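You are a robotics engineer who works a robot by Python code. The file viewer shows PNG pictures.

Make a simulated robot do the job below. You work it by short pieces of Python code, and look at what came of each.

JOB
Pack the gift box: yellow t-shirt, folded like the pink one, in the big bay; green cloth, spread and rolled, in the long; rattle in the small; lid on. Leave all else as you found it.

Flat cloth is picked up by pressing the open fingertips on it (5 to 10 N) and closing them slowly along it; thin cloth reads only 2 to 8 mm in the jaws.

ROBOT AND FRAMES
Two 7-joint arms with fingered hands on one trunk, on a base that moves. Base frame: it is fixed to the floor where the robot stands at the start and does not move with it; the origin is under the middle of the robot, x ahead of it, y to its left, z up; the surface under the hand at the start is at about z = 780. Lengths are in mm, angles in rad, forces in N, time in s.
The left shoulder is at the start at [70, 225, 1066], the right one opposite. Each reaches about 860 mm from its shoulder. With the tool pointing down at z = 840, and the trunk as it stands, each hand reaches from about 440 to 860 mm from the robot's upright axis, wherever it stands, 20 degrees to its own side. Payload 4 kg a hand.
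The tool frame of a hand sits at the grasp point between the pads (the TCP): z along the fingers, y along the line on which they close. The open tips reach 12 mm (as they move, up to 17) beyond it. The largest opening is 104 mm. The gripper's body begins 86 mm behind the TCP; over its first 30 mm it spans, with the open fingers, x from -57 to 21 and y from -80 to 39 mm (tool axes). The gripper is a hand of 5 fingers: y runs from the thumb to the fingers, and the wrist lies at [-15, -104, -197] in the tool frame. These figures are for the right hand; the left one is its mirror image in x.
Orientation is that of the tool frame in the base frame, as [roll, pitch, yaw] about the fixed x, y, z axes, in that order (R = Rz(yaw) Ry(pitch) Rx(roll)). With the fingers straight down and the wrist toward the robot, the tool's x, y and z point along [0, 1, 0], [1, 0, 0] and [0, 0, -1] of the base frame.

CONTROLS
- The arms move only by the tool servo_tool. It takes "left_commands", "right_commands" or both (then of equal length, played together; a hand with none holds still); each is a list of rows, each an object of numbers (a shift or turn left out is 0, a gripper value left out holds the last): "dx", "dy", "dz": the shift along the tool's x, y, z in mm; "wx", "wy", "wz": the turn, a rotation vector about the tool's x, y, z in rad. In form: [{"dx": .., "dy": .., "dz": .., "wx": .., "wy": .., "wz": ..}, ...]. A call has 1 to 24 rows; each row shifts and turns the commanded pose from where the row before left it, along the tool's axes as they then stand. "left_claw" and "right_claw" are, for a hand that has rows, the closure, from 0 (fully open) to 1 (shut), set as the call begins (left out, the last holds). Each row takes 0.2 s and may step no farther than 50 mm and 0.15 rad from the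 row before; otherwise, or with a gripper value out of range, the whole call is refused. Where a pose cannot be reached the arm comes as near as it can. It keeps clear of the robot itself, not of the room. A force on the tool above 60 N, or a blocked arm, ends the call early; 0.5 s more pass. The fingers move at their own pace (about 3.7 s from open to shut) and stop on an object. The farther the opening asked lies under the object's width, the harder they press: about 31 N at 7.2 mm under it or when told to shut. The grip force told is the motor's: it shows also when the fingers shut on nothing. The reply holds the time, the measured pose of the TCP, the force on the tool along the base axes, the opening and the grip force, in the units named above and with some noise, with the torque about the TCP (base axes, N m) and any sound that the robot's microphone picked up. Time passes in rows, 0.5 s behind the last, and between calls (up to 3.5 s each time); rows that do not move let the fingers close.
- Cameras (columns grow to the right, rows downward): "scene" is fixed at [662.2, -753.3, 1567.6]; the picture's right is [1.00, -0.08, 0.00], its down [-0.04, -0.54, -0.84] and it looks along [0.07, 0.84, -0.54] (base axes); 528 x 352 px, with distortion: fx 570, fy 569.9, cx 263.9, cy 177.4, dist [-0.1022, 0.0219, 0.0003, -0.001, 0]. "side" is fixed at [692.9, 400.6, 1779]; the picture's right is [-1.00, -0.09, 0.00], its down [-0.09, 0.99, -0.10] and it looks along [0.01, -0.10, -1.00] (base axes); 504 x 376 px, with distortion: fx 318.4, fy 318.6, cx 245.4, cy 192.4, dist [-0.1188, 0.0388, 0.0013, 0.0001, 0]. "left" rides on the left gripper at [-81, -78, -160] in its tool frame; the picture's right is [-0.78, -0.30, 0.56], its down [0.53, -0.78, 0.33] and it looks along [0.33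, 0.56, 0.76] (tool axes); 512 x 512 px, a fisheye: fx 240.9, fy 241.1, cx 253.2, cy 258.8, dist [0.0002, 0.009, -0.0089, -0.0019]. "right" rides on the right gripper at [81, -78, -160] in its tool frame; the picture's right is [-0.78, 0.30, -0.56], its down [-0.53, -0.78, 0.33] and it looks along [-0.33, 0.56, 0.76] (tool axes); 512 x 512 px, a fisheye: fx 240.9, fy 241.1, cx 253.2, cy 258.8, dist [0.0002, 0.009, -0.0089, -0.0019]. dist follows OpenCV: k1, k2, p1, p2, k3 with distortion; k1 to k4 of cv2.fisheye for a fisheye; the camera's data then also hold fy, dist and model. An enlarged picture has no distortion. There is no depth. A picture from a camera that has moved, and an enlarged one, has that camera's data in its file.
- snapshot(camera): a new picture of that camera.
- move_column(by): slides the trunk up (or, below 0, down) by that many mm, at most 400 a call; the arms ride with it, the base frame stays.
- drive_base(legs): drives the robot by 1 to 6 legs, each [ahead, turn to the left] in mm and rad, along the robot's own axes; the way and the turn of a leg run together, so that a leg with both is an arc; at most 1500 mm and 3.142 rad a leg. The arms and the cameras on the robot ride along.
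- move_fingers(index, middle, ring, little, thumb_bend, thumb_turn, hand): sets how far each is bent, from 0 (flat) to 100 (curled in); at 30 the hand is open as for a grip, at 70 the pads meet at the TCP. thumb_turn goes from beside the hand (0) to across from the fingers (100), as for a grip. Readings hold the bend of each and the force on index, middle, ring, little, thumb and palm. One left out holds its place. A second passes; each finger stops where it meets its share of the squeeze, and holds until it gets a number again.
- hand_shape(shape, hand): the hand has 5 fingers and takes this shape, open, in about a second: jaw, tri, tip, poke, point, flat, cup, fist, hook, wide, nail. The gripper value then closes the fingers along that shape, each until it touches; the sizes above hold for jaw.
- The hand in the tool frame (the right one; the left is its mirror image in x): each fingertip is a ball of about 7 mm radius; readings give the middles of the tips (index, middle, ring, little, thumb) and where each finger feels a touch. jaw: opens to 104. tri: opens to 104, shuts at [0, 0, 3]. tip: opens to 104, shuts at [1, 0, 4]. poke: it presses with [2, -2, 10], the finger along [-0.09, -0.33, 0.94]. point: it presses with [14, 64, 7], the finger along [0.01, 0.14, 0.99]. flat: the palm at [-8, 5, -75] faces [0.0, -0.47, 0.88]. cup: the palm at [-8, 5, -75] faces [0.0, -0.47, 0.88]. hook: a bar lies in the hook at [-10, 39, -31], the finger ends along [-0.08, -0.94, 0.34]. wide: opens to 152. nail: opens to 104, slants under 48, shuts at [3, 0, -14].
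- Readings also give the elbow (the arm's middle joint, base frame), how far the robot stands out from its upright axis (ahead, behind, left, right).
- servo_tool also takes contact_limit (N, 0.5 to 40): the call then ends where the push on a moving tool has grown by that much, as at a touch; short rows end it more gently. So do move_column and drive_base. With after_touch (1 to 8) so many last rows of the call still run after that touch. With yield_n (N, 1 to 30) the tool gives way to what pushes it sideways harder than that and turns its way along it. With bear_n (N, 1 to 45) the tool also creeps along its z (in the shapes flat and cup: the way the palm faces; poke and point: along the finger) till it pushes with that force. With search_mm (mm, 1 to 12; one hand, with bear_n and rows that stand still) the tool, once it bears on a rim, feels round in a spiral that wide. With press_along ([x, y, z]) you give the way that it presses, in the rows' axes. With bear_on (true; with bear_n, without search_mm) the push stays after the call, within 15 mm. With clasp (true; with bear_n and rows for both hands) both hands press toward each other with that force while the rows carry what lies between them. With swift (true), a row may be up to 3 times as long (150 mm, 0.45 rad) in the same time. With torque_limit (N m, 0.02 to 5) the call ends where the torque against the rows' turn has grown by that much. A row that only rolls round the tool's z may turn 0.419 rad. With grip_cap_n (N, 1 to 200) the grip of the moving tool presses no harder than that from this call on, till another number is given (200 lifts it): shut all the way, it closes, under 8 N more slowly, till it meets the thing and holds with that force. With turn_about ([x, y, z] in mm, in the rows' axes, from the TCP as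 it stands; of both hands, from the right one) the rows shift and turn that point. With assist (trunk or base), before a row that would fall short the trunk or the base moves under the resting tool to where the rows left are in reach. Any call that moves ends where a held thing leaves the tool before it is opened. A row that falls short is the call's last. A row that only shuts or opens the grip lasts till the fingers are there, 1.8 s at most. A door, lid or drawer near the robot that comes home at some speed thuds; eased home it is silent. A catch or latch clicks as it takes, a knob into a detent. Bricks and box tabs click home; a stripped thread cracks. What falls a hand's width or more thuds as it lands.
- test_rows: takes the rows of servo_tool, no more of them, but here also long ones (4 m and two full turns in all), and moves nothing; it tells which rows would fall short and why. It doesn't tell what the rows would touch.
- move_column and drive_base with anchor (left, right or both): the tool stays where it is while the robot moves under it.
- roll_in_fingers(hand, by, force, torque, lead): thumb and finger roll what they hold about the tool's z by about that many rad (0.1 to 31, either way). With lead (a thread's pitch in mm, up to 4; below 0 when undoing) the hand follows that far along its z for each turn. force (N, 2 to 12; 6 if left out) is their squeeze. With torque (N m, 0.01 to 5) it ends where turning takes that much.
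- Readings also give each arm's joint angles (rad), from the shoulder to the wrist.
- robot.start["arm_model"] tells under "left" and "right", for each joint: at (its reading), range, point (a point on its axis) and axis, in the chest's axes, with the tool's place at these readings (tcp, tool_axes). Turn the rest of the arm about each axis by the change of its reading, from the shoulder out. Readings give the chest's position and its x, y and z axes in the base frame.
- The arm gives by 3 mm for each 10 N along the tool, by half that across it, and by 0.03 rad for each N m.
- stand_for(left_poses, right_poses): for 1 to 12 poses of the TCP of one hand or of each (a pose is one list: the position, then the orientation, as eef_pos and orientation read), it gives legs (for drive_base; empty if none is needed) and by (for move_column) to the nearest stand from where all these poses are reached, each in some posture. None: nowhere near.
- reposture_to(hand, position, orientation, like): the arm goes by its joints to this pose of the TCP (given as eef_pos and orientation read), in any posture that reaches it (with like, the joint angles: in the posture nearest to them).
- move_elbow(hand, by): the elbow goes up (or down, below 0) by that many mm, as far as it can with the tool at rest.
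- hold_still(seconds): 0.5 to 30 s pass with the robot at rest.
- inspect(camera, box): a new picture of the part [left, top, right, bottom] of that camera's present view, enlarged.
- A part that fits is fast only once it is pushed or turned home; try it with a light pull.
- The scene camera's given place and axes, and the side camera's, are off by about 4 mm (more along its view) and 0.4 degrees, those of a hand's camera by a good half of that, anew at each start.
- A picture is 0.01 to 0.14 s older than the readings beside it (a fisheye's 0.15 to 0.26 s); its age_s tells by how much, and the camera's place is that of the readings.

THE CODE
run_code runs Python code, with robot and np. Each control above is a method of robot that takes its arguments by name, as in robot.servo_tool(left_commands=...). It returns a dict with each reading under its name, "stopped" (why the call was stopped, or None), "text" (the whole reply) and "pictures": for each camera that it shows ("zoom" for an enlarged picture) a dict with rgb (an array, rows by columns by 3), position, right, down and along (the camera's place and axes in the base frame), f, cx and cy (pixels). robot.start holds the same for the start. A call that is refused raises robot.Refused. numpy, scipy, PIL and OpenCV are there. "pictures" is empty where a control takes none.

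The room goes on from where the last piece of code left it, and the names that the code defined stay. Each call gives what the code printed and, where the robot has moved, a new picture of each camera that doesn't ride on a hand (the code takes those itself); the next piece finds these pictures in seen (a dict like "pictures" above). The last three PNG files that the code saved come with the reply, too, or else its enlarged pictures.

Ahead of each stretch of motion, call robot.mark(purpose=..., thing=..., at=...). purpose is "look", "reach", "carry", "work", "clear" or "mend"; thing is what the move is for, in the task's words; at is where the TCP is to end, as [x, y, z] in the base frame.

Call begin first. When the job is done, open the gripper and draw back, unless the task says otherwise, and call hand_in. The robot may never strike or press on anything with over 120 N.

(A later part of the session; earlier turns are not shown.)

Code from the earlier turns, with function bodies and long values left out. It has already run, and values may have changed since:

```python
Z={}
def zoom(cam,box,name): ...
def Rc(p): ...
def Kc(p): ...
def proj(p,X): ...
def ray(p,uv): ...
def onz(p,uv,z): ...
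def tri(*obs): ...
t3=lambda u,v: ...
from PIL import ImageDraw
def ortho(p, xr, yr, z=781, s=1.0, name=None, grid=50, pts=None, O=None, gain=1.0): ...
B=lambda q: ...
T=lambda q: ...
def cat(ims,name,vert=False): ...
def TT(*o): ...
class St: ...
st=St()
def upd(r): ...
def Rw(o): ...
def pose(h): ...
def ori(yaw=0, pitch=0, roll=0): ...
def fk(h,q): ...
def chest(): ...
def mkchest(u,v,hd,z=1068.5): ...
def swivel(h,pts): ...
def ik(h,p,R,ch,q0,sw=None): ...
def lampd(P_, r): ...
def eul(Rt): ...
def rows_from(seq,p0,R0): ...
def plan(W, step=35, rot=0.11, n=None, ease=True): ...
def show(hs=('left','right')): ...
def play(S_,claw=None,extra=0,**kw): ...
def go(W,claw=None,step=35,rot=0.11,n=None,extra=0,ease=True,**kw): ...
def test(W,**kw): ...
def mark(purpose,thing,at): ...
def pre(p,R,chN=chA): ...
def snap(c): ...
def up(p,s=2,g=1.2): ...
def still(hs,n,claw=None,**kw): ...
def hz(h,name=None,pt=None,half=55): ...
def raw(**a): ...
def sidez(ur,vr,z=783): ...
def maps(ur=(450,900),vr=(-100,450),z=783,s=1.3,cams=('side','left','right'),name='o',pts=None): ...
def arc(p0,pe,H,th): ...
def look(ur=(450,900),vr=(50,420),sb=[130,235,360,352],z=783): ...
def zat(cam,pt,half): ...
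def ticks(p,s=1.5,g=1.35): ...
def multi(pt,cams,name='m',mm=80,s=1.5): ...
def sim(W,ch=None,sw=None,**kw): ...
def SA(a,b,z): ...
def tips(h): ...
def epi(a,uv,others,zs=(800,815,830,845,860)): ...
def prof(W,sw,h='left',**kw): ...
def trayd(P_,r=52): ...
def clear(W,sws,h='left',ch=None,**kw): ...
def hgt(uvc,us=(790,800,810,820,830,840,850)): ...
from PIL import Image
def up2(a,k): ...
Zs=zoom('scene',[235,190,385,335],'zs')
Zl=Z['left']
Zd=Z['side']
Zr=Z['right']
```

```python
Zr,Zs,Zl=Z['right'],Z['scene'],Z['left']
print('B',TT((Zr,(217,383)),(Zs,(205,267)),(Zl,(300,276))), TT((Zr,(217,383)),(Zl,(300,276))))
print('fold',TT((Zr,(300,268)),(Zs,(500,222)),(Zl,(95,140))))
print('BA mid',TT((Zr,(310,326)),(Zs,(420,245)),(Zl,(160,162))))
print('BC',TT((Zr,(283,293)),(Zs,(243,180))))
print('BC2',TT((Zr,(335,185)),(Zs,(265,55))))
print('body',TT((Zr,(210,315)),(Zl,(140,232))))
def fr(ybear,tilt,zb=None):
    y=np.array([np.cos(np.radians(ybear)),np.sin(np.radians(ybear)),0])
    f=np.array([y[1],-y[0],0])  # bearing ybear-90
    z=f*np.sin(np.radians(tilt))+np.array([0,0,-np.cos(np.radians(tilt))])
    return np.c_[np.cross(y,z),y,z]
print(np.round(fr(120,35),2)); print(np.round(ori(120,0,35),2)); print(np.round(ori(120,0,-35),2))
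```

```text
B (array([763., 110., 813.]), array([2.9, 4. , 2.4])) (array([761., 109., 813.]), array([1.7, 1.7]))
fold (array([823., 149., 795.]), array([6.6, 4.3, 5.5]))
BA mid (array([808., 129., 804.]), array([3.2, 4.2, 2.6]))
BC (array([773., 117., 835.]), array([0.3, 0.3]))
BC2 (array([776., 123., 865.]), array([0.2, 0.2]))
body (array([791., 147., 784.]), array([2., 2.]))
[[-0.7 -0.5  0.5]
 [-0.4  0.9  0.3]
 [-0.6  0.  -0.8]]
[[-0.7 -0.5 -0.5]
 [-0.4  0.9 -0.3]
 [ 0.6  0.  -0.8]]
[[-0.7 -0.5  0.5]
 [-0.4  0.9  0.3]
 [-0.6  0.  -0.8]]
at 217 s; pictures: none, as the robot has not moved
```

```python
for h in ('left','right'):
    print(h,[np.round(j['range'],2).tolist() for j in robot.start['arm_model'][h]['joints']] if isinstance(robot.start['arm_model'][h],dict) and 'joints' in robot.start['arm_model'][h] else robot.start['arm_model'][h].keys())
qr=np.array(st.r['right_joint angles'])
for yaw,pit,rl in [(112,0,-65),(112,0,-50),(100,0,-55),(112,-15,-55),(112,15,-55),(90,0,-55),(-68,0,50),(-68,0,-50)]:
    for sw in (70,90,110):
        o=ik('right',np.array([786,122,826.]),ori(yaw,pit,rl),chest(),qr,sw); print(yaw,pit,rl,sw,np.round(o[0],2),round(o[1],1),np.round(o[2][3]),round(o[3]))
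```

```text
left dict_keys(['at', 'range', 'point', 'axis', 'slides', 'tcp', 'tool_axes'])
right dict_keys(['at', 'range', 'point', 'axis', 'slides', 'tcp', 'tool_axes'])
112 0 -65 70 [ 1.   0.5 -1.5  2.1  0.2 -0.6 -0.4] 0.0 [ 644. -349.  904.] 70
112 0 -65 90 [ 1.3  0.5 -1.8  2.1 -0.  -0.6  0.1] 0.0 [ 683. -343.  987.] 90
112 0 -65 110 [ 1.6  0.4 -2.1  2.1 -0.3 -0.7  0.6] 0.0 [ 705. -310. 1070.] 110
112 0 -50 70 [ 1.1  0.4 -1.4  2.   0.7 -0.8 -0.6] 0.0 [ 663. -334.  925.] 70
112 0 -50 90 [ 1.4  0.5 -1.7  2.   0.6 -0.6 -0.2] 0.0 [ 691. -335. 1010.] 90
112 0 -50 110 [ 1.7  0.4 -2.   2.   0.3 -0.5  0.4] 0.0 [ 704. -309. 1096.] 110
100 0 -55 70 [ 1.1  0.4 -1.5  2.1  0.3 -0.9 -0.2] 0.0 [ 666. -316.  917.] 70
100 0 -55 90 [ 1.4  0.4 -1.8  2.1  0.2 -0.9  0.2] 0.0 [ 699. -310. 1003.] 90
100 0 -55 110 [ 1.7  0.3 -2.1  2.1  0.1 -0.8  0.6] 0.0 [ 712. -280. 1089.] 110
112 -15 -55 70 [ 1.1  0.3 -1.4  2.1  0.6 -1.  -0.6] 0.0 [ 676. -306.  929.] 70
112 -15 -55 90 [ 1.4  0.3 -1.7  2.1  0.5 -0.8 -0.3] 0.0 [ 703. -305. 1016.] 90
112 -15 -55 110 [ 1.7  0.3 -2.   2.1  0.4 -0.7  0.1] 0.0 [ 711. -279. 1103.] 110
112 15 -55 70 [ 1.   0.5 -1.4  2.   0.5 -0.4 -0.4] 0.0 [ 635. -364.  905.] 70
112 15 -55 90 [ 1.3  0.5 -1.8  2.  -0.  -0.4  0.4] 0.0 [ 673. -362.  986.] 90
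112 15 -55 110 [ 1.6  0.4 -2.1  2.  -0.6 -0.5  1.1] 0.0 [ 697. -333. 1067.] 110
90 0 -55 70 [ 1.1  0.3 -1.5  2.1  0.1 -1.2 -0. ] 0.0 [ 675. -288.  917.] 70
90 0 -55 90 [ 1.4  0.3 -1.8  2.1  0.2 -1.1  0.3] 0.0 [ 707. -280. 1003.] 90
90 0 -55 110 [ 1.7  0.2 -2.   2.1  0.2 -1.1  0.7] 0.0 [ 718. -248. 1089.] 110
-68 0 50 70 [ 0.5 -0.3 -1.2  1.8 -0.8 -2.   2.2] 0.2 [ 539. -106.  789.] 20
-68 0 50 90 [ 0.5 -0.3 -1.2  1.8 -0.8 -2.   2.2] 0.3 [ 539. -106.  789.] 20
-68 0 50 110 [ 0.5 -0.3 -1.2  1.8 -0.8 -2.   2.2] 0.4 [ 539. -106.  789.] 20
-68 0 -50 70 [ 1.7 -0.4 -2.2  0.9  2.1 -2.   2. ] 90.1 [ 685.  -66. 1101.] 129
-68 0 -50 90 [ 1.7 -0.4 -2.2  0.9  2.1 -2.   2. ] 90.1 [ 685.  -66. 1101.] 129
-68 0 -50 110 [ 1.7 -0.4 -2.2  0.9  2.1 -2.   2. ] 90.1 [ 685.  -66. 1101.] 129
at 217 s; pictures: none, as the robot has not moved
```

```python
mark('reach','green cloth',(786,122,826))
Rb=ori(112,0,-62); Pb=np.array([787,122,827.])
W={'right':[((712,30,872),ori(75,0,-32)),(Pb-48*Rb[:,2],Rb)]}
go(W,claw={'right':0.74})
show(['right']); print(tips('right'))
multi((772,116,832),['right','scene','left'],'m',mm=60,s=1.2)
```

```text
| right joints allow a turn about the tool's z of: [2.618, -1.047]
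right p [747.7 106.1 850. ] y [-0.38, 0.93, 0.0] z [0.82, 0.33, -0.47] F [ 1.9 -2.5  2.5] w 29.4 g 0.1 ff [0.0, 0.1, 0.0, 0.0, 0.1, 0.0] 
    elbow [ 688.7 -348.5 1034. ] sw 97 q [1.49, 0.49, -1.92, 2.26, -0.0, -0.7, 0.24] lamp 506
t 221.2 stopped None chest [ 319.9   14.9 1068.1] hd 0.1
[[743.6 126.7 847.8]
 [714.2  89.  879.4]
 [715.9  85.7 899.1]
 [716.3  84.5 912.3]
 [757.9  87.7 848.1]]
at 221 s; pictures: scene, side, m.png
```

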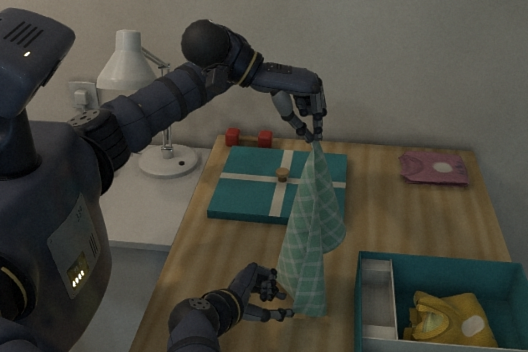

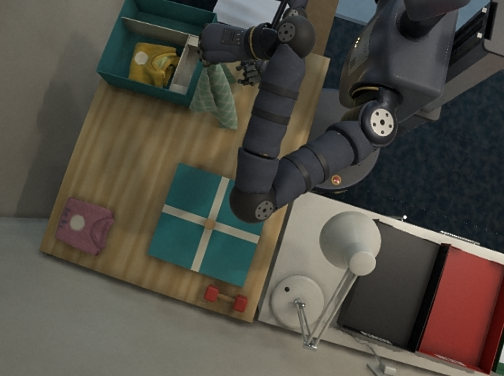

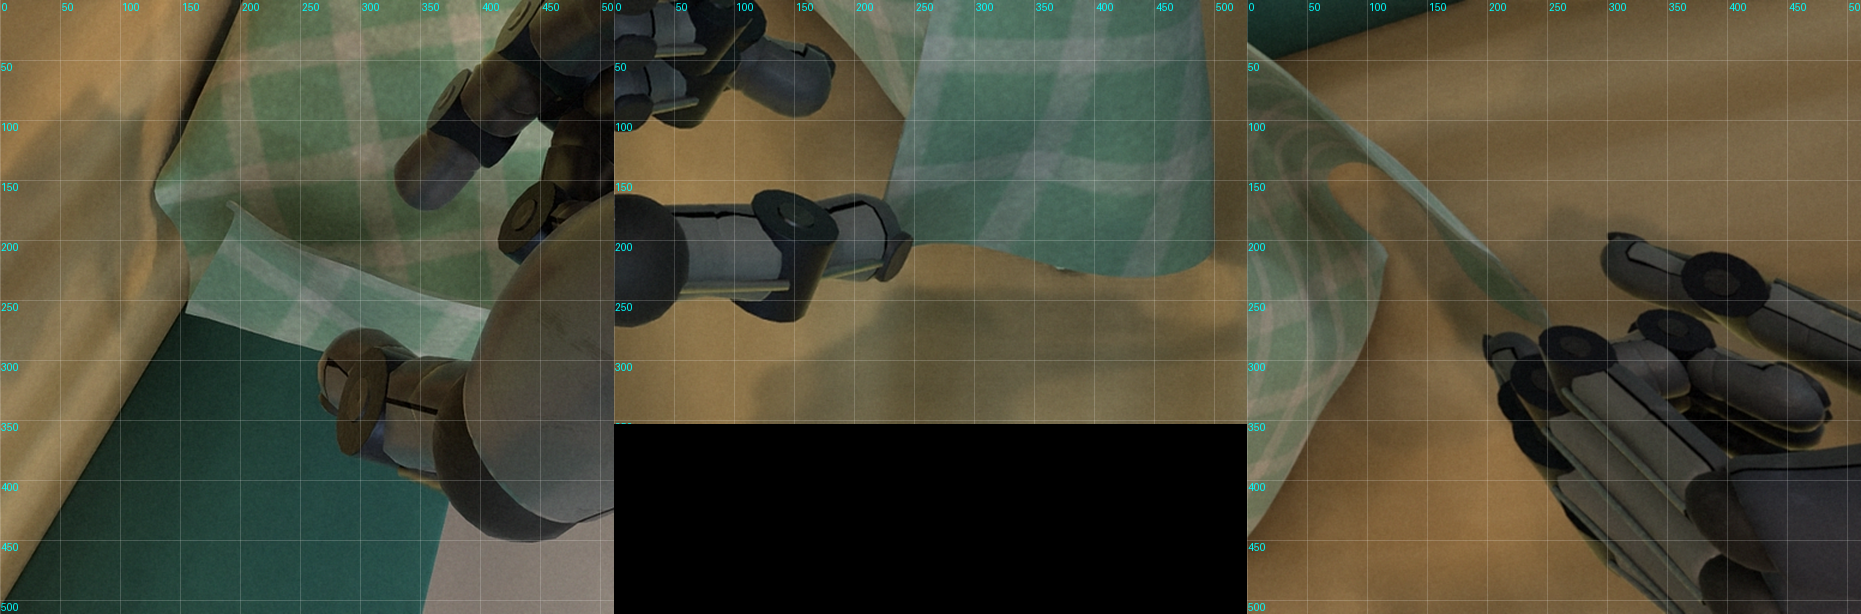

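```python
Zr,Zs,Zl=Z['right'],Z['scene'],Z['left']
print('B',TT((Zr,(192,168)),(Zl,(253,275))))
print('BC',TT((Zr,(268,215)),(Zs,(232,160))))
print('BC2',TT((Zr,(405,258)),(Zs,(257,52))))
print('X',TT((Zr,(245,245)),(Zs,(360,150))))
print('BAmid',TT((Zr,(156,260)),(Zl,(150,160))))
def mk(p,pts,s=1.6):
    I=up(p,s); d=ImageDraw.Draw(I)
    for q in pts:
        x,y=np.array(proj(p,B(np.array(q,float)))).ravel()[:2]*s; d.ellipse([x-4,y-4,x+4,y+4],outline='red',width=2)
    return I
from PIL import ImageDraw
pts=[(787,122,827),(786,127,828)]+list(tips('right')[[0,4]])
cat([mk(Z[c],pts,1.2) for c in ('right','scene','left')],'a')
```

```text
B (array([756., 113., 809.]), array([0.1, 0.1]))
BC (array([765., 118., 832.]), array([2.8, 2.8]))
BC2 (array([769., 120., 866.]), array([0.3, 0.3]))
X (array([794., 131., 825.]), array([2.8, 2.8]))
BAmid (array([804., 122., 800.]), array([0.4, 0.4]))
at 221 s; pictures: a.png
```

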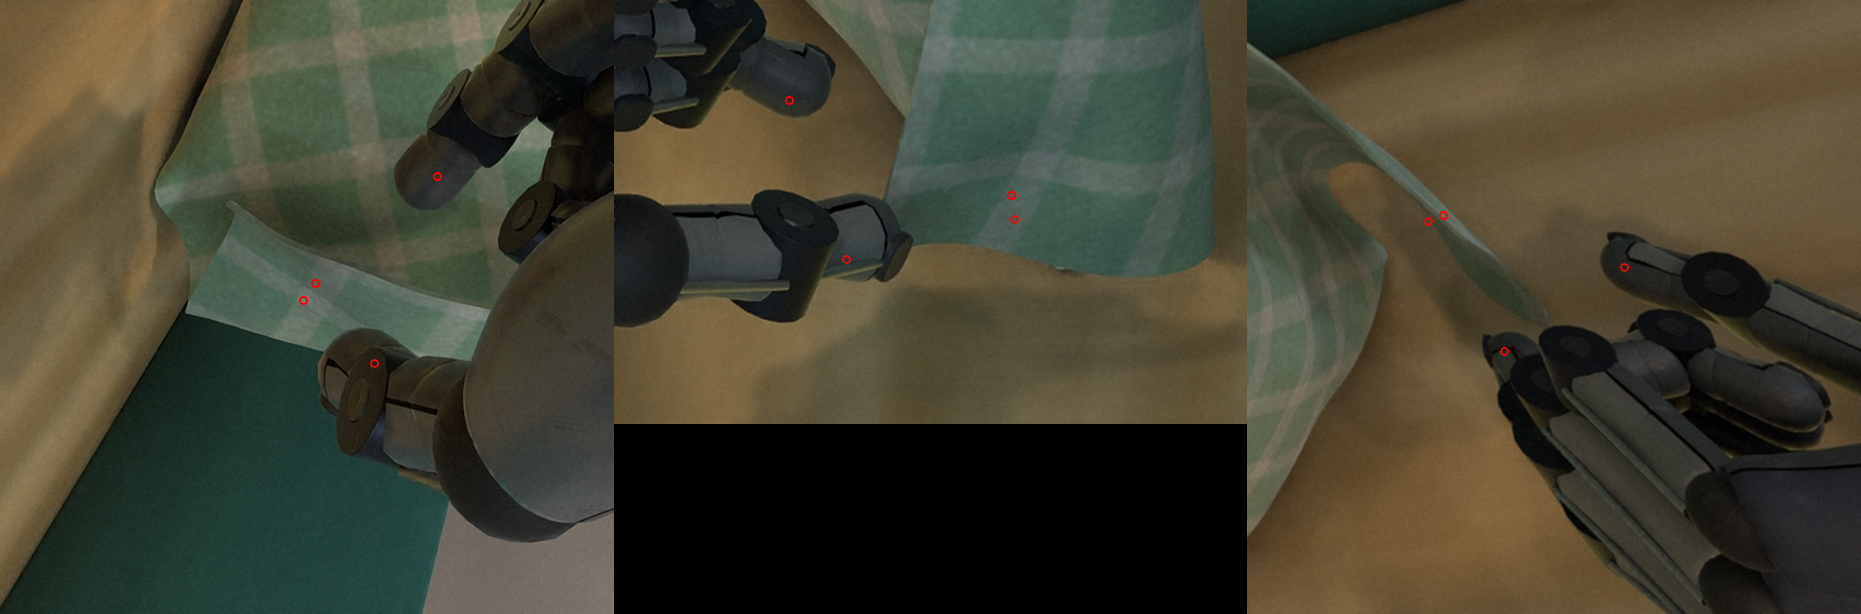

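```python
go({'right':[((779,121,827),Rb)]},step=14)
still(['right'],6,claw={'right':1.0},grip_cap_n=12)
show(['right'])
multi((776,120,830),['right','scene','left'],'m',mm=60,s=1.2)
```

```text
| right joints allow a turn about the tool's z of: [2.443, -1.047]
right p [778.8 120.7 826.1] y [-0.37, 0.93, 0.0] z [0.82, 0.32, -0.47] F [ 2.1 -2.9  2.4] w 0.0 g 12.4 ff [0.1, 0.0, 0.0, 0.0, 0.0, 0.0] 
    elbow [ 692.8 -334.3 1017. ] sw 96 q [1.44, 0.44, -1.91, 2.12, -0.03, -0.63, 0.24] lamp 511
t 225.6 stopped None chest [ 320.    15.  1068.1] hd 0.1
at 226 s; pictures: scene, side, m.png
```

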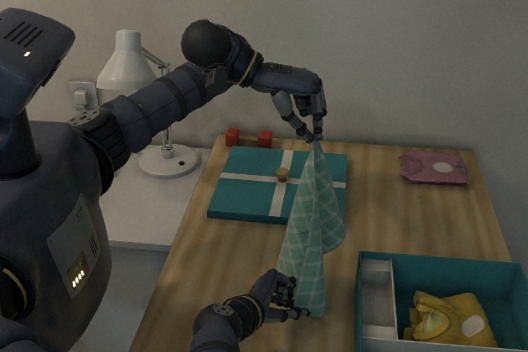

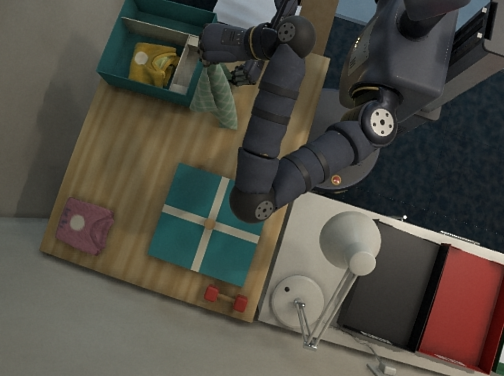

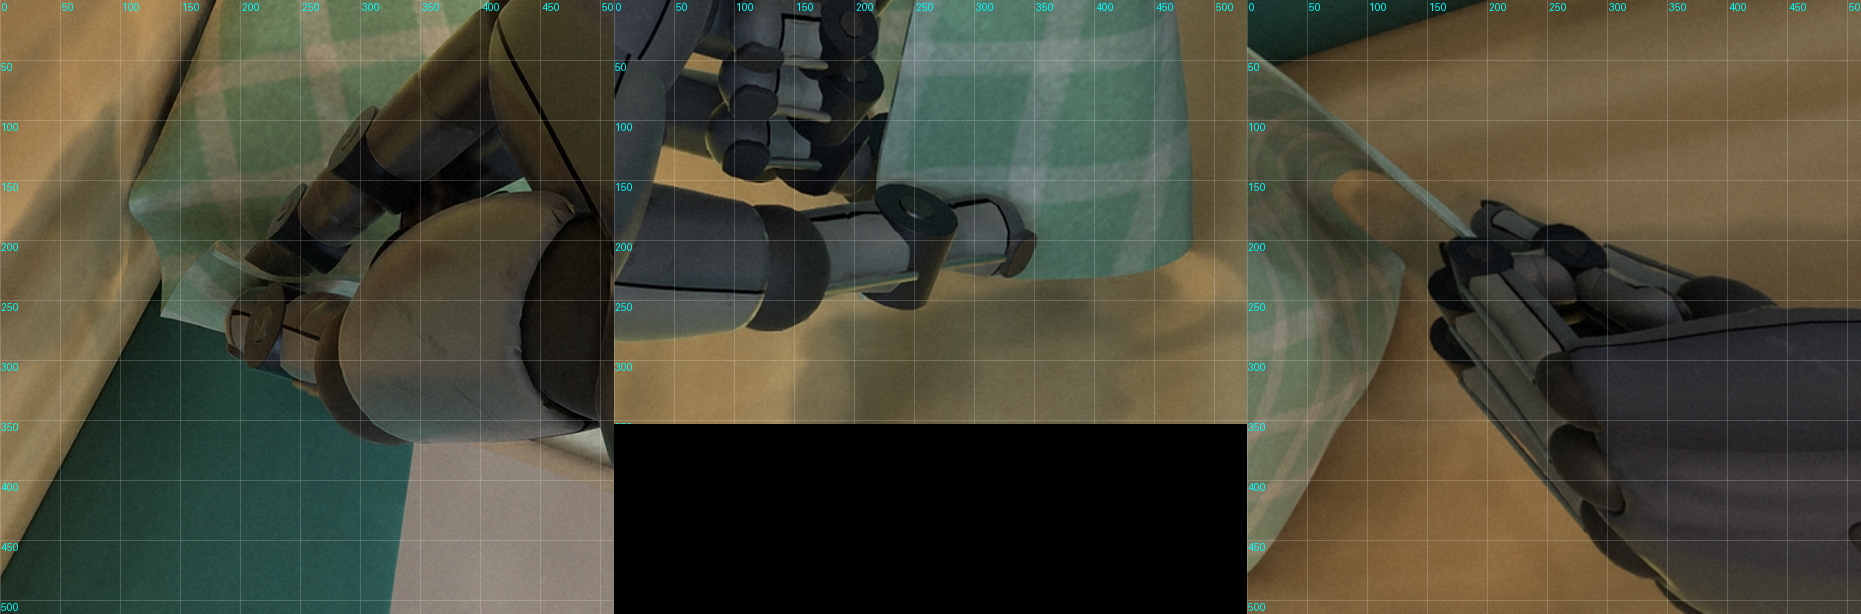

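```python
from scipy.spatial.transform import Rotation as Rot
def lean(R,deg):  # fingers tip toward +u by deg
    return Rot.from_euler('y',-deg,degrees=True).as_matrix()@R
W1={'left':[((850,150,1140),lean(ori(-12,0),21)),((935,60,1145),lean(ori(-32,0),20)),((968,-40,1135),lean(ori(-50,0),20))],
    'right':[((705,85,885),ori(104,0,-42)),((680,22,1000),ori(94,0,-18)),((660,-40,1135),ori(85,0,-5))]}
S1=plan(W1)
print(len(S1['left']),[round(np.linalg.norm(a[0]-b[0])) for a,b in zip(S1['left'],S1['right'])])
sim(W1)
clear(W1,[60,75,90])
print(test(W1))
ch2=mkchest(180,15,0,1068)
for le,yaw in ((20,-50),(28,-55),(12,-50),(15,-70)):
  for sw in (60,75,90):
    q=np.array(st.r['left_joint angles']); out=[]
    for v,z in [(-40,1135),(-35,1020),(60,975),(140,915),(195,850),(225,803)]:
        o=ik('left',np.array([828.,v,z]),lean(ori(yaw,0),le),ch2,q,sw); q=o[0]; P_=o[2]
        pts=np.vstack([np.linspace(P_[1],P_[3],8),np.linspace(P_[3],P_[5],8)])
        out.append(round(float(np.min([lampd(p) for p in pts]))-55) if np.ndim(lampd(pts[0]))==0 else None)
    print(le,yaw,sw,out,np.round(P_[3]),round(o[1],1),np.round(q,1))
```

```text
14 [311, 306, 304, 301, 299, 297, 296, 296, 296, 296, 298, 301, 305, 308]
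left maxerr 0.0 sw 74..76 lamp min 72 elbow zmin 1134 q [1.8, 0.18, -1.14, 1.21, 1.25, -1.26, 0.09]
right maxerr 0.0 sw 93..108 lamp min 446 elbow zmin 1037 q [2.23, 0.77, -1.4, 2.01, 2.28, -1.25, -0.11]
sw,lamp,low,-err [(60, 94.0, 235.0, -0.0), (75, 74.0, 244.0, -0.0), (90, 57.0, 244.0, -0.0)] q [1.95, 0.22, -1.4, 1.21, 1.46, -1.1, 0.12]
14 rows: every row is in reach
left fingertips at the last pose, as now bent (base frame): [[937.0, -245.0, 1133.0], [924.0, -228.0, 1194.0], [935.0, -219.0, 1204.0], [942.0, -211.0, 1212.0], [936.0, -232.0, 1131.0]]
right fingertips at the last pose, as now bent (base frame): [[638.0, -169.0, 1130.0], [640.0, -178.0, 1191.0], [653.0, -187.0, 1200.0], [663.0, -191.0, 1206.0], [635.0, -181.0, 1131.0]]
{'stopped': None, 'text': 'every row is in reach\nleft fingertips at the last pose, as now bent (base frame): [[937.0, -245.0, 1133.0], [924.0, -228.0, 1194.0], [935.0, -219.0, 1204.0], [942.0, -211.0, 1212.0], [936.0, -232.0, 1131.0]]\nright fingertips at the last pose, as now bent (base frame): [[638.0, -169.0, 1130.0], [640.0, -178.0, 1191.0], [653.0, -187.0, 1200.0], [663.0, -191.0, 1206.0], [635.0, -181.0, 1131.0]]', 'every row is in reach': '', 'left fingertips at the last pose, as now bent (base frame)': [[937.0, -245.0, 1133.0], [924.0, -228.0, 1194.0], [935.0, -219.0, 1204.0], [942.0, -211.0, 1212.0], [936.0, -232.0, 1131.0]], 'right fingertips at the last pose, as now bent (base frame)': [[638.0, -169.0, 1130.0], [640.0, -178.0, 1191.0], [653.0, -187.0, 1200.0], [663.0, -191.0, 1206.0], [635.0, -181.0, 1131.0]], 'pictures': {}}
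Traceback (most recent call last):
  File "code113", line 18, in <module>
    out.append(round(float(np.min([lampd(p) for p in pts]))-55) if np.ndim(lampd(pts[0]))==0 else None)
                                                                           ~~~~~^^^^^^^^
TypeError: lampd() missing 1 required positional argument: 'r'
at 226 s; pictures: scene, side
```

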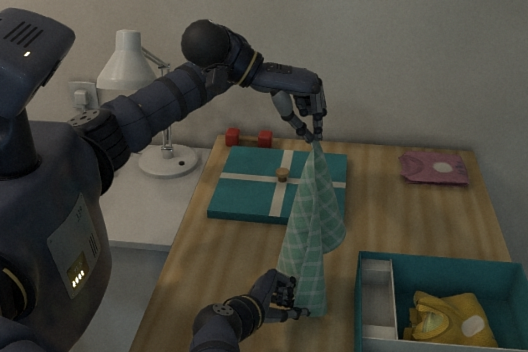

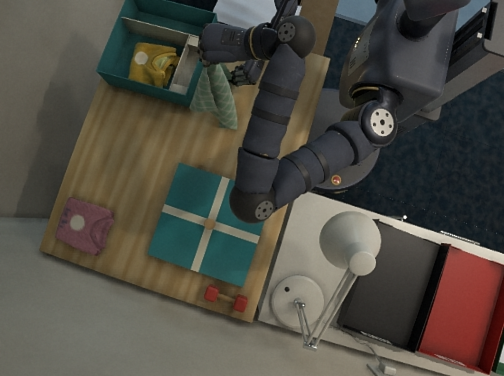

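```python
print(np.round(robot.start['arm_model']['right']['range'],2).tolist())
def armclr(P_):
    pts=np.vstack([np.linspace(P_[1],P_[3],8),np.linspace(P_[3],P_[5],8)])
    return round(float(np.min(lampd(pts,55))))
path=[(-40,1135),(-35,1020),(60,975),(140,915),(195,850),(225,803)]
for cu in (180,150):
 ch2=mkchest(cu,15,0,1068)
 for le,yaw in ((20,-50),(28,-55),(12,-50)):
  for sw in (60,75,90):
    q=np.array([1.8, 0.18, -1.14, 1.21, 1.25, -1.26, 0.09]); out=[]
    for v,z in path:
        o=ik('left',np.array([828.,v,z]),lean(ori(yaw,0),le),ch2,q,sw); q=o[0]; P_=o[2]; out.append(armclr(P_))
    print(cu,le,yaw,sw,out,np.round(P_[3]),round(o[1],1),np.round(q,1))
 q=np.array([2.23, 0.77, -1.4, 2.01, 2.28, -1.25, -0.11])
 for v,z in path:
    o=ik('right',np.array([520.,v,z]),ori(85,0,-5-15*(v+40)/265),ch2,q,95); q=o[0]; print('R',v,np.round(q,1),round(o[1],1),np.round(o[2][3]))
```

```text
[[-1.15, 2.97], [-0.4, 2.57], [-2.57, 2.57], [0.03, 2.51], [-2.86, 2.86], [-2.01, 2.01], [-3.0, 3.0]]
180 20 -50 60 [132, 119, 76, 48, 49, 56] [441. 460. 909.] 0.0 [ 0.8  0.8 -0.8  1.6  1.1 -0.9 -0.4]
180 20 -50 75 [123, 108, 55, 14, 11, 21] [447. 483. 960.] 0.0 [ 1.   0.9 -1.1  1.6  1.2 -0.7 -0.3]
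180 20 -50 90 [120, 102, 47, -1, -24, -16] [ 457.  492. 1015.] 0.0 [ 1.3  0.9 -1.5  1.6  1.3 -0.5 -0.2]
180 28 -55 60 [127, 114, 71, 47, 51, 59] [425. 466. 899.] 0.0 [ 0.8  0.8 -0.7  1.6  1.1 -0.8 -0.6]
180 28 -55 75 [116, 101, 47, 10, 13, 24] [434. 490. 951.] 0.0 [ 1.   0.9 -1.1  1.6  1.2 -0.6 -0.5]
180 28 -55 90 [111, 95, 38, -12, -27, -13] [ 446.  500. 1007.] 0.0 [ 1.3  1.  -1.5  1.6  1.3 -0.4 -0.3]
180 12 -50 60 [138, 124, 82, 51, 47, 53] [460. 451. 922.] 0.0 [ 0.9  0.7 -0.8  1.5  1.2 -1.  -0.4]
180 12 -50 75 [132, 115, 65, 23, 13, 20] [465. 472. 971.] 0.0 [ 1.1  0.8 -1.1  1.5  1.4 -0.8 -0.4]
180 12 -50 90 [129, 110, 58, 12, -14, -13] [ 473.  480. 1023.] 0.0 [ 1.4  0.9 -1.5  1.5  1.5 -0.7 -0.3]
R -40 [ 2.3  0.8 -1.4  2.   2.3 -1.2 -0.1] 0.0 [ 439. -427. 1227.]
R -35 [ 2.   0.8 -1.5  2.3  2.  -1.  -0. ] 0.0 [ 459. -442. 1173.]
R 60 [ 1.8  0.5 -1.4  2.3  1.5 -1.1  0.3] 0.0 [ 539. -348. 1149.]
R 140 [ 1.7  0.2 -1.5  2.2  1.2 -1.1  0.5] 0.0 [ 574. -255. 1113.]
R 195 [ 1.6  0.  -1.7  2.   0.9 -1.1  0.6] 0.0 [ 580. -191. 1075.]
R 225 [ 1.5 -0.1 -1.8  1.9  0.8 -1.1  0.7] 0.0 [ 576. -157. 1048.]
150 20 -50 60 [137, 121, 74, 46, 48, 56] [432. 446. 917.] 0.0 [ 0.9  0.7 -0.8  1.5  1.2 -0.9 -0.5]
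150 20 -50 75 [129, 110, 54, 12, 11, 22] [438. 467. 964.] 0.0 [ 1.1  0.8 -1.1  1.5  1.3 -0.7 -0.4]
150 20 -50 90 [127, 104, 46, -3, -25, -14] [ 446.  475. 1015.] 0.0 [ 1.3  0.9 -1.5  1.5  1.5 -0.5 -0.4]
150 28 -55 60 [129, 115, 68, 46, 51, 60] [417. 453. 907.] 0.0 [ 0.8  0.7 -0.8  1.5  1.2 -0.8 -0.6]
150 28 -55 75 [119, 102, 44, 7, 13, 25] [425. 475. 955.] 0.0 [ 1.   0.8 -1.1  1.5  1.3 -0.6 -0.5]
150 28 -55 90 [116, 95, 36, -15, -27, -12] [ 435.  484. 1007.] 0.0 [ 1.3  0.9 -1.5  1.5  1.4 -0.4 -0.5]
150 12 -50 60 [146, 129, 82, 50, 47, 53] [451. 435. 932.] 0.0 [ 1.   0.7 -0.9  1.4  1.3 -1.  -0.5]
150 12 -50 75 [142, 119, 66, 22, 13, 21] [455. 454. 976.] 0.0 [ 1.2  0.8 -1.2  1.4  1.4 -0.8 -0.5]
150 12 -50 90 [140, 115, 60, 13, -13, -11] [ 462.  461. 1023.] 0.0 [ 1.4  0.8 -1.5  1.4  1.6 -0.7 -0.5]
R -40 [ 2.2  0.8 -1.5  1.9  2.3 -1.2 -0.2] 0.0 [ 418. -421. 1226.]
R -35 [ 2.   0.8 -1.5  2.2  2.  -1.  -0.1] 0.0 [ 435. -437. 1172.]
R 60 [ 1.8  0.5 -1.5  2.2  1.6 -1.   0.2] 0.0 [ 507. -351. 1147.]
R 140 [ 1.7  0.2 -1.5  2.1  1.2 -1.   0.4] 0.0 [ 543. -264. 1112.]
R 195 [ 1.6  0.  -1.7  2.   1.  -1.   0.5] 0.0 [ 550. -201. 1075.]
R 225 [ 1.5 -0.1 -1.8  1.8  0.8 -1.   0.6] 0.0 [ 547. -167. 1047.]
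at 226 s; pictures: none, as the robot has not moved
```

```python
mark('work','green cloth',(660,-40,1135))
go(W1,step=28)
show()
multi((810,-40,1020),['scene','side','right'],'m',mm=230,s=1.2)
```

```text
| left joints allow a turn about the tool's z of: [0.873, -1.92]
  | right joints allow a turn about the tool's z of: [3.491, -2.443]
left p [ 967.2  -41.4 1136.3] y [0.6, -0.77, 0.22] z [0.35, -0.0, -0.94] F [0.  0.  0.4] w 0.0 g 12.2 ff [0.0, 0.0, 0.0, 0.0, 0.0, 0.0] 
    elbow [ 705.7  283.6 1153. ] sw 77 q [1.82, 0.19, -1.18, 1.21, 1.28, -1.23, 0.09] lamp 141
right p [ 658.9  -40.3 1135.9] y [0.09, 1.0, -0.0] z [0.09, -0.01, -1.0] F [-0.4 -0.8 -0.2] w 0.0 g 12.0 ff [0.0, 0.0, 0.0, 0.0, 0.1, 0.0] 
    elbow [ 569.7 -428.7 1236. ] sw 98 q [2.33, 0.78, -1.52, 2.01, 2.34, -1.19, -0.16] lamp 590
t 229.3 stopped None chest [ 319.9   14.7 1067.4] hd 0.1
at 230 s; pictures: scene, side, m.png
```

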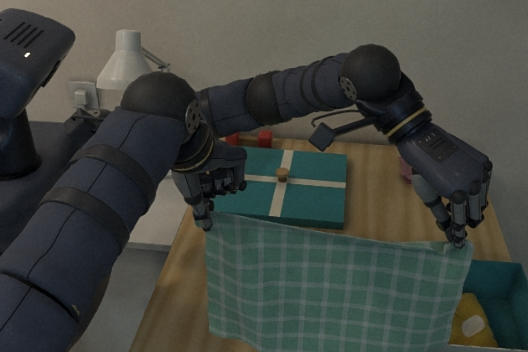

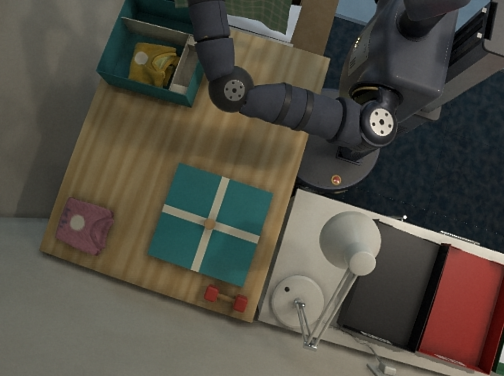

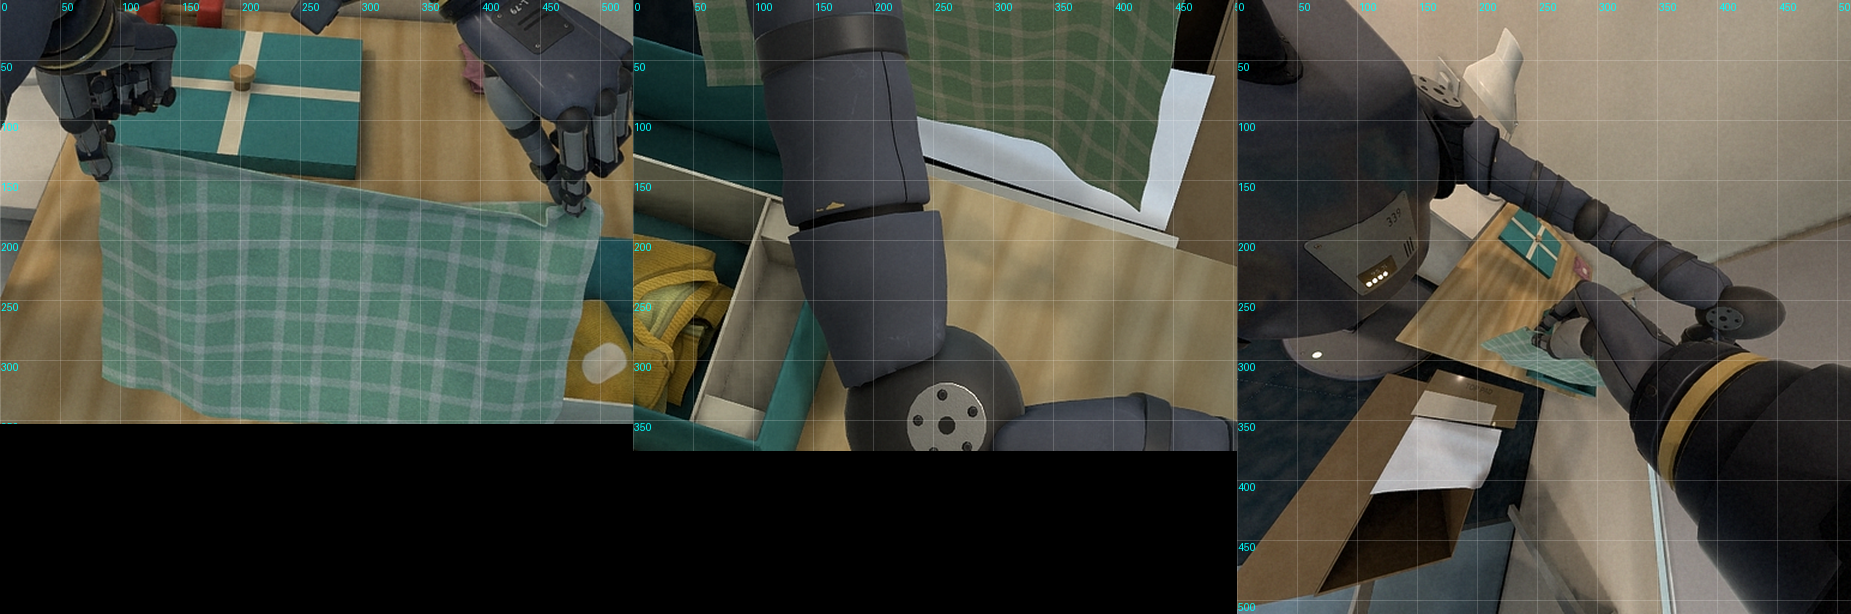

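```python
mark('carry','green cloth',(465,-40,1135))
upd(robot.drive_base(legs=[[-190,0]]))
show()
Rl=lean(ori(-50,0),20)
def lay(vz,ul=828,ur=519):
    return {'left':[((ul,v,z),Rl) for v,z in vz],'right':[((ur,v,z),ori(85,0,-5-13*(v+45)/235)) for v,z in vz]}
Wl=lay([(-45,1060),(-35,1010),(45,975),(115,915),(165,850),(192,803)])
clear(Wl,[45,60,75,90]); print(test(Wl)['stopped'])
```

```text
left p [ 778.9  -42.4 1136.1] y [0.6, -0.77, 0.22] z [0.35, -0.0, -0.94] F [ 0.  -1.1  1.3] w 0.0 g 12.0 ff [0.0, 0.0, 0.0, 0.1, 0.0, 0.1] 
    elbow [ 516.8  282.6 1152. ] sw 77 q [1.82, 0.19, -1.18, 1.22, 1.28, -1.23, 0.09] lamp 118
right p [ 470.6  -40.6 1135. ] y [0.09, 1.0, -0.01] z [0.09, -0.01, -1.0] F [-0.2  0.1  0. ] w 0.0 g 12.0 ff [0.0, 0.0, 0.0, 0.1, 0.0, 0.0] 
    elbow [ 379.6 -428.9 1236. ] sw 98 q [2.33, 0.78, -1.52, 2.01, 2.34, -1.19, -0.16] lamp 579
t 232.9 stopped None chest [ 131.7   14.7 1067.4] hd -0.1
sw,lamp,low,-err [(45, 88.0, 58.0, -0.0), (60, 53.0, 92.0, -0.0), (75, 19.0, 132.0, -0.0), (90, -10.0, 134.0, -0.0)] q [1.37, 0.75, -1.55, 1.39, 1.42, -0.53, -0.3]
16 rows: every row is in reach
left fingertips at the last pose, as now bent (base frame): [[849.0, 12.0, 800.0], [836.0, 28.0, 861.0], [846.0, 38.0, 872.0], [854.0, 45.0, 879.0], [847.0, 25.0, 798.0]]
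right fingertips at the last pose, as now bent (base frame): [[548.0, 87.0, 798.0], [536.0, 82.0, 862.0], [548.0, 77.0, 874.0], [557.0, 72.0, 881.0], [545.0, 74.0, 800.0]]
None
at 235 s; pictures: scene, side
```

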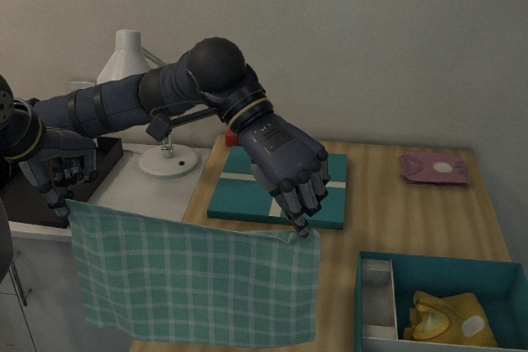

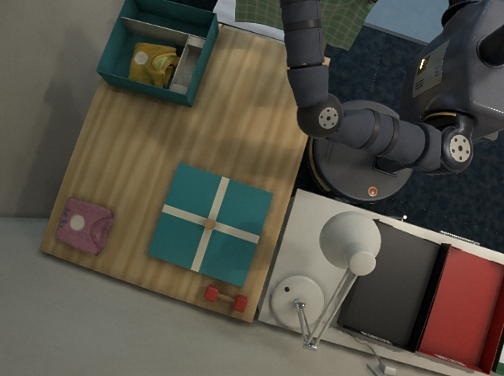

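```python
multi((625,-40,1020),['scene','left','right'],'m',mm=210,s=1.2)
def onv(p,uv,v):
    o=T(p['position']); d=T(p['position']+100*ray(p,uv))-o if np.ndim(ray(p,uv))==1 else None
    return o+d*(v-o[1])/d[1]
c_=snap('scene')
for uv in [(88,322),(315,343),(70,200),(319,232)]: print(uv,np.round(onv(c_,uv,-42)))
```

```text
(88, 322) [466. -42. 927.]
(315, 343) [807. -42. 932.]
(70, 200) [ 482.  -42. 1153.]
(319, 232) [ 802.  -42. 1133.]
at 235 s; pictures: m.png
```

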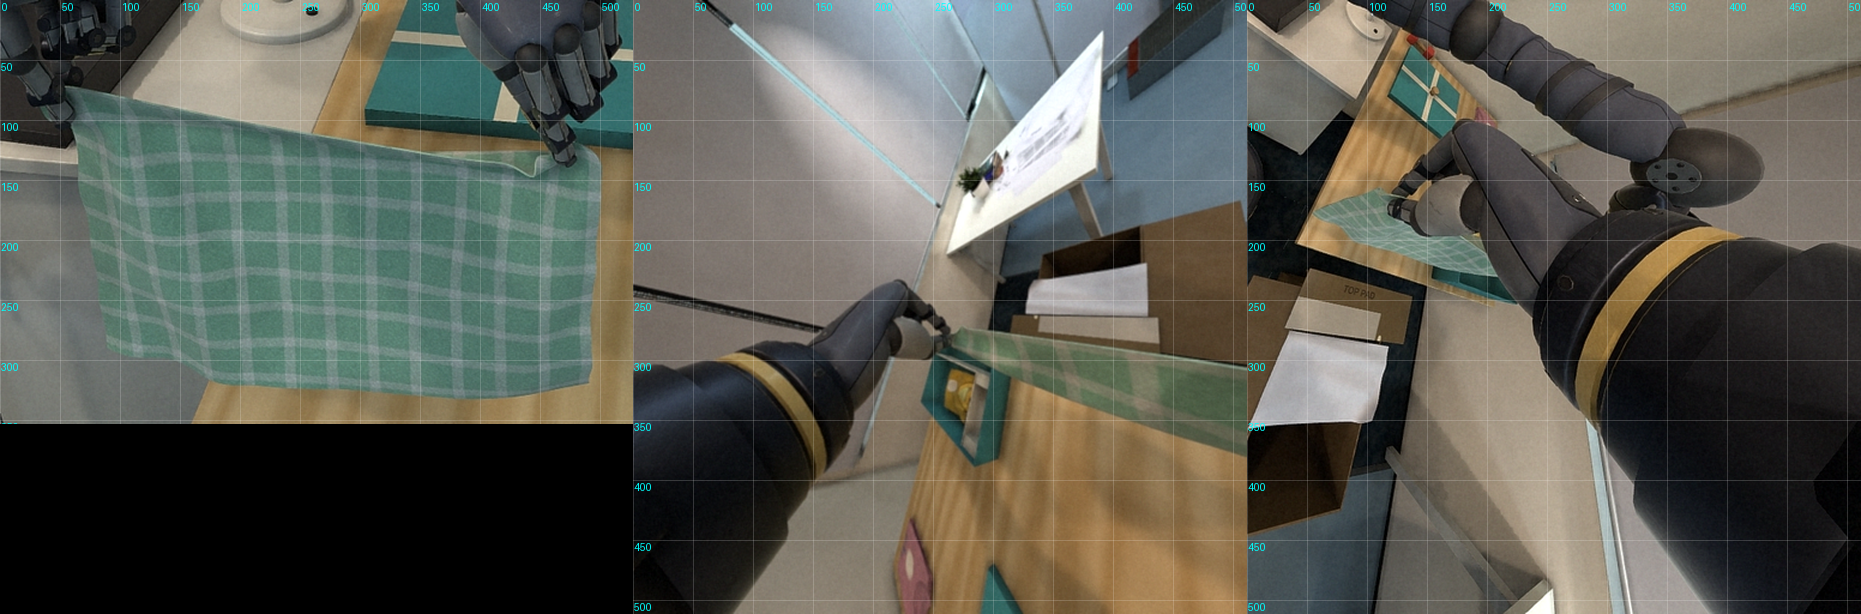

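```python
mark('work','green cloth',(519,194,803))
upd(robot.move_elbow(hand='left',by=-70))
show(['left'])
Wl=lay([(-45,1045),(-36,1003),(12,986),(62,960),(122,909)])
go(Wl,step=24)
show()
```

```text
left p [ 778.4  -42.6 1136.3] y [0.6, -0.77, 0.22] z [0.34, -0.01, -0.94] F [0.5 0.1 0.9] w 0.0 g 11.6 ff [0.1, 0.0, 0.1, 0.1, 0.1, 0.0] 
    elbow [ 530.4  237.5 1088. ] sw 49 q [1.6, 0.04, -0.74, 1.22, 0.91, -1.48, -0.04] lamp 141
t 235.8 stopped None chest [ 131.1   14.5 1068. ] hd -0.1
  | left joints allow a turn about the tool's z of: [1.396, -1.571]
  | right joints allow a turn about the tool's z of: [2.443, -2.793]
left p [828.3 123.3 909.5] y [0.6, -0.77, 0.22] z [0.35, -0.0, -0.94] F [ 1.  -1.1  0.5] w 0.0 g 12.3 ff [0.1, 0.0, 0.1, 0.1, 0.0, 0.1] 
    elbow [476.5 367.2 934. ] sw 46 q [1.08, 0.44, -0.71, 1.44, 0.95, -1.16, -0.32] lamp 85
right p [518.5 122.9 909.3] y [0.09, 1.0, -0.0] z [0.24, -0.02, -0.97] F [-0.5 -1.2  0.2] w 0.0 g 11.7 ff [0.0, 0.1, 0.0, 0.0, 0.0, 0.0] 
    elbow [ 490.9 -268.5 1211. ] sw 118 q [2.05, 0.24, -1.89, 2.07, 1.37, -0.65, 0.48] lamp 371
t 239.5 stopped None chest [ 131.    15.1 1067.7] hd -0.1
at 240 s; pictures: scene, side
```

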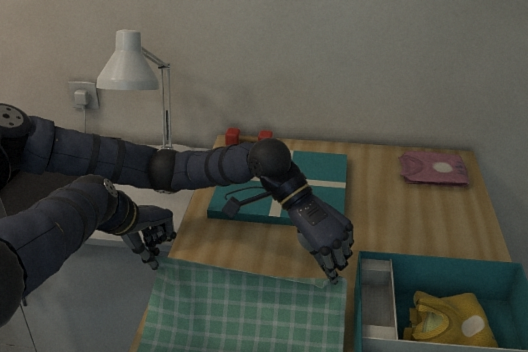

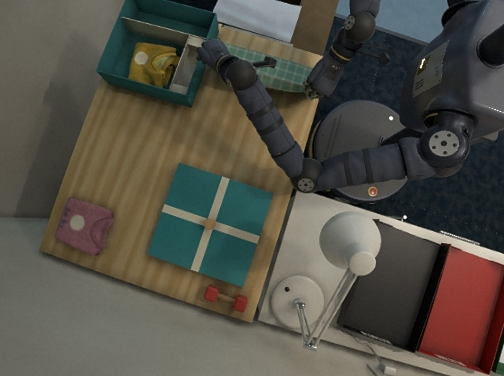

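```python
maps((460,900),(-110,260),z=783,s=1.6,cams=('side','left','right'))
Wl=lay([(168,848),(196,803)])
clear(Wl,[40,46,55,65])
```

```text
sw,lamp,low,-err [(40, 98.0, 49.0, -0.0), (46, 85.0, 61.0, -0.0), (55, 64.0, 81.0, -0.0), (65, 41.0, 105.0, -0.0)] q [1.03, 0.67, -0.98, 1.39, 1.2, -0.8, -0.44]
at 244 s; pictures: o.png
```

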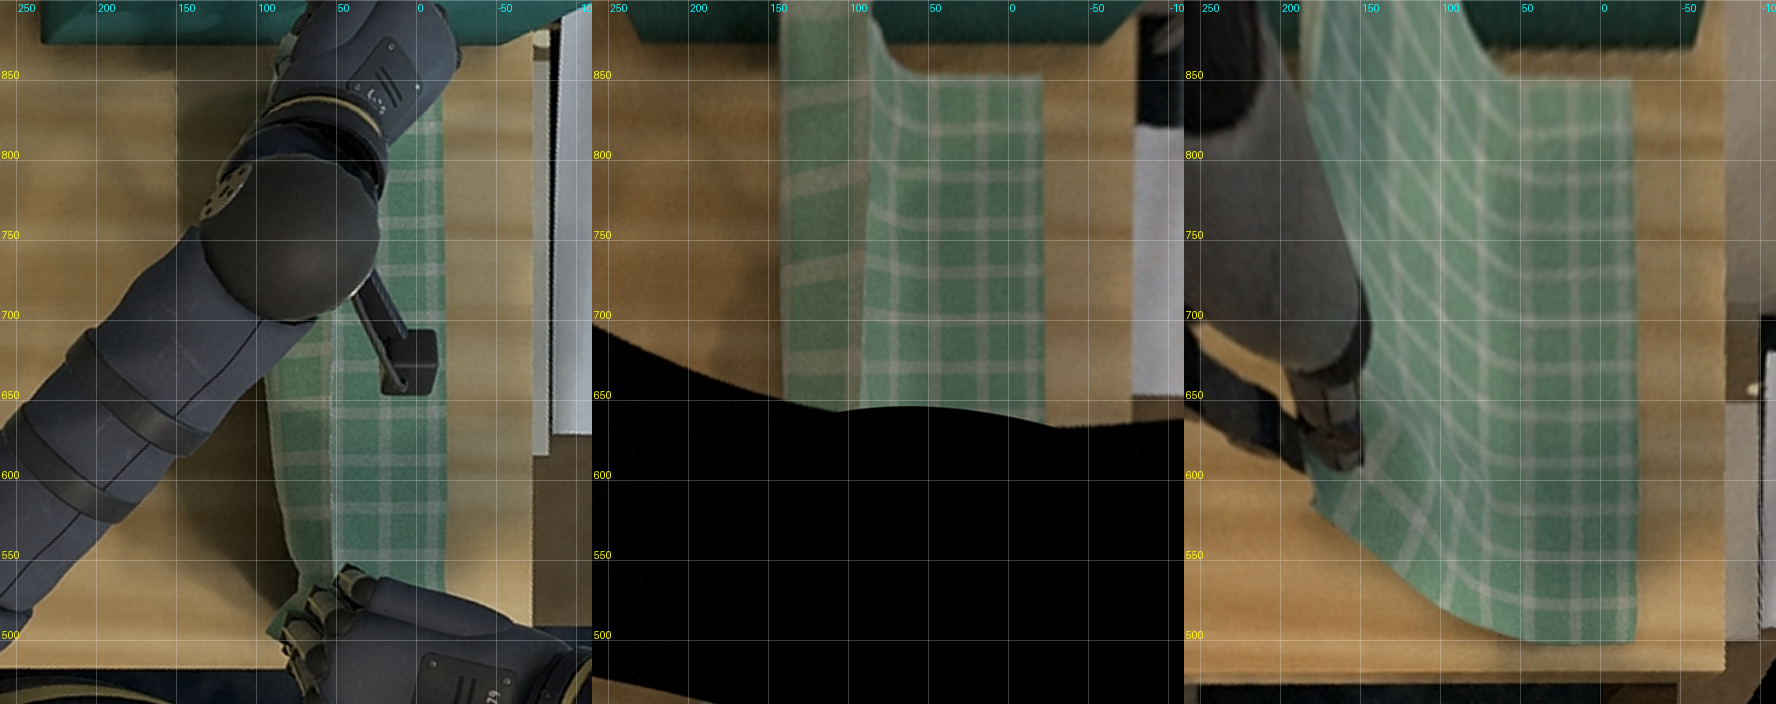

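```python
Wl=lay([(165,862),(192,826),(208,803)],ul=829,ur=517)
go(Wl,step=20)
show()
maps((460,900),(-80,290),z=783,s=1.6,cams=('side','left','right'))
Image.fromarray(up2(zoom('scene',[130,235,370,352],'zs')['rgb'],2.5)).save('a.png')
```

```text
| left joints allow a turn about the tool's z of: [1.396, -0.873]
  | right joints allow a turn about the tool's z of: [1.396, -1.571]
left p [828.2 207.6 803.9] y [0.6, -0.77, 0.22] z [0.35, -0.0, -0.94] F [ 1.4 -1.   0.9] w 0.0 g 11.5 ff [0.0, 0.1, 0.0, 0.0, 0.1, 0.0] 
    elbow [427.9 409.  891. ] sw 49 q [0.87, 0.57, -0.65, 1.38, 1.08, -0.97, -0.57] lamp 86
right p [517.3 207.8 802.8] y [0.08, 1.0, 0.0] z [0.33, -0.02, -0.94] F [ 0.2 -2.2  0.9] w 0.0 g 11.7 ff [0.0, 0.1, 0.0, 0.1, 0.0, 0.1] 
    elbow [ 527.6 -176.  1097. ] sw 108 q [1.7, -0.05, -1.9, 1.86, 0.89, -0.81, 0.68] lamp 290
t 247.2 stopped None chest [ 130.9   14.9 1064.4] hd -0.1
at 247 s; pictures: scene, side, o.png, zs.png, a.png
```

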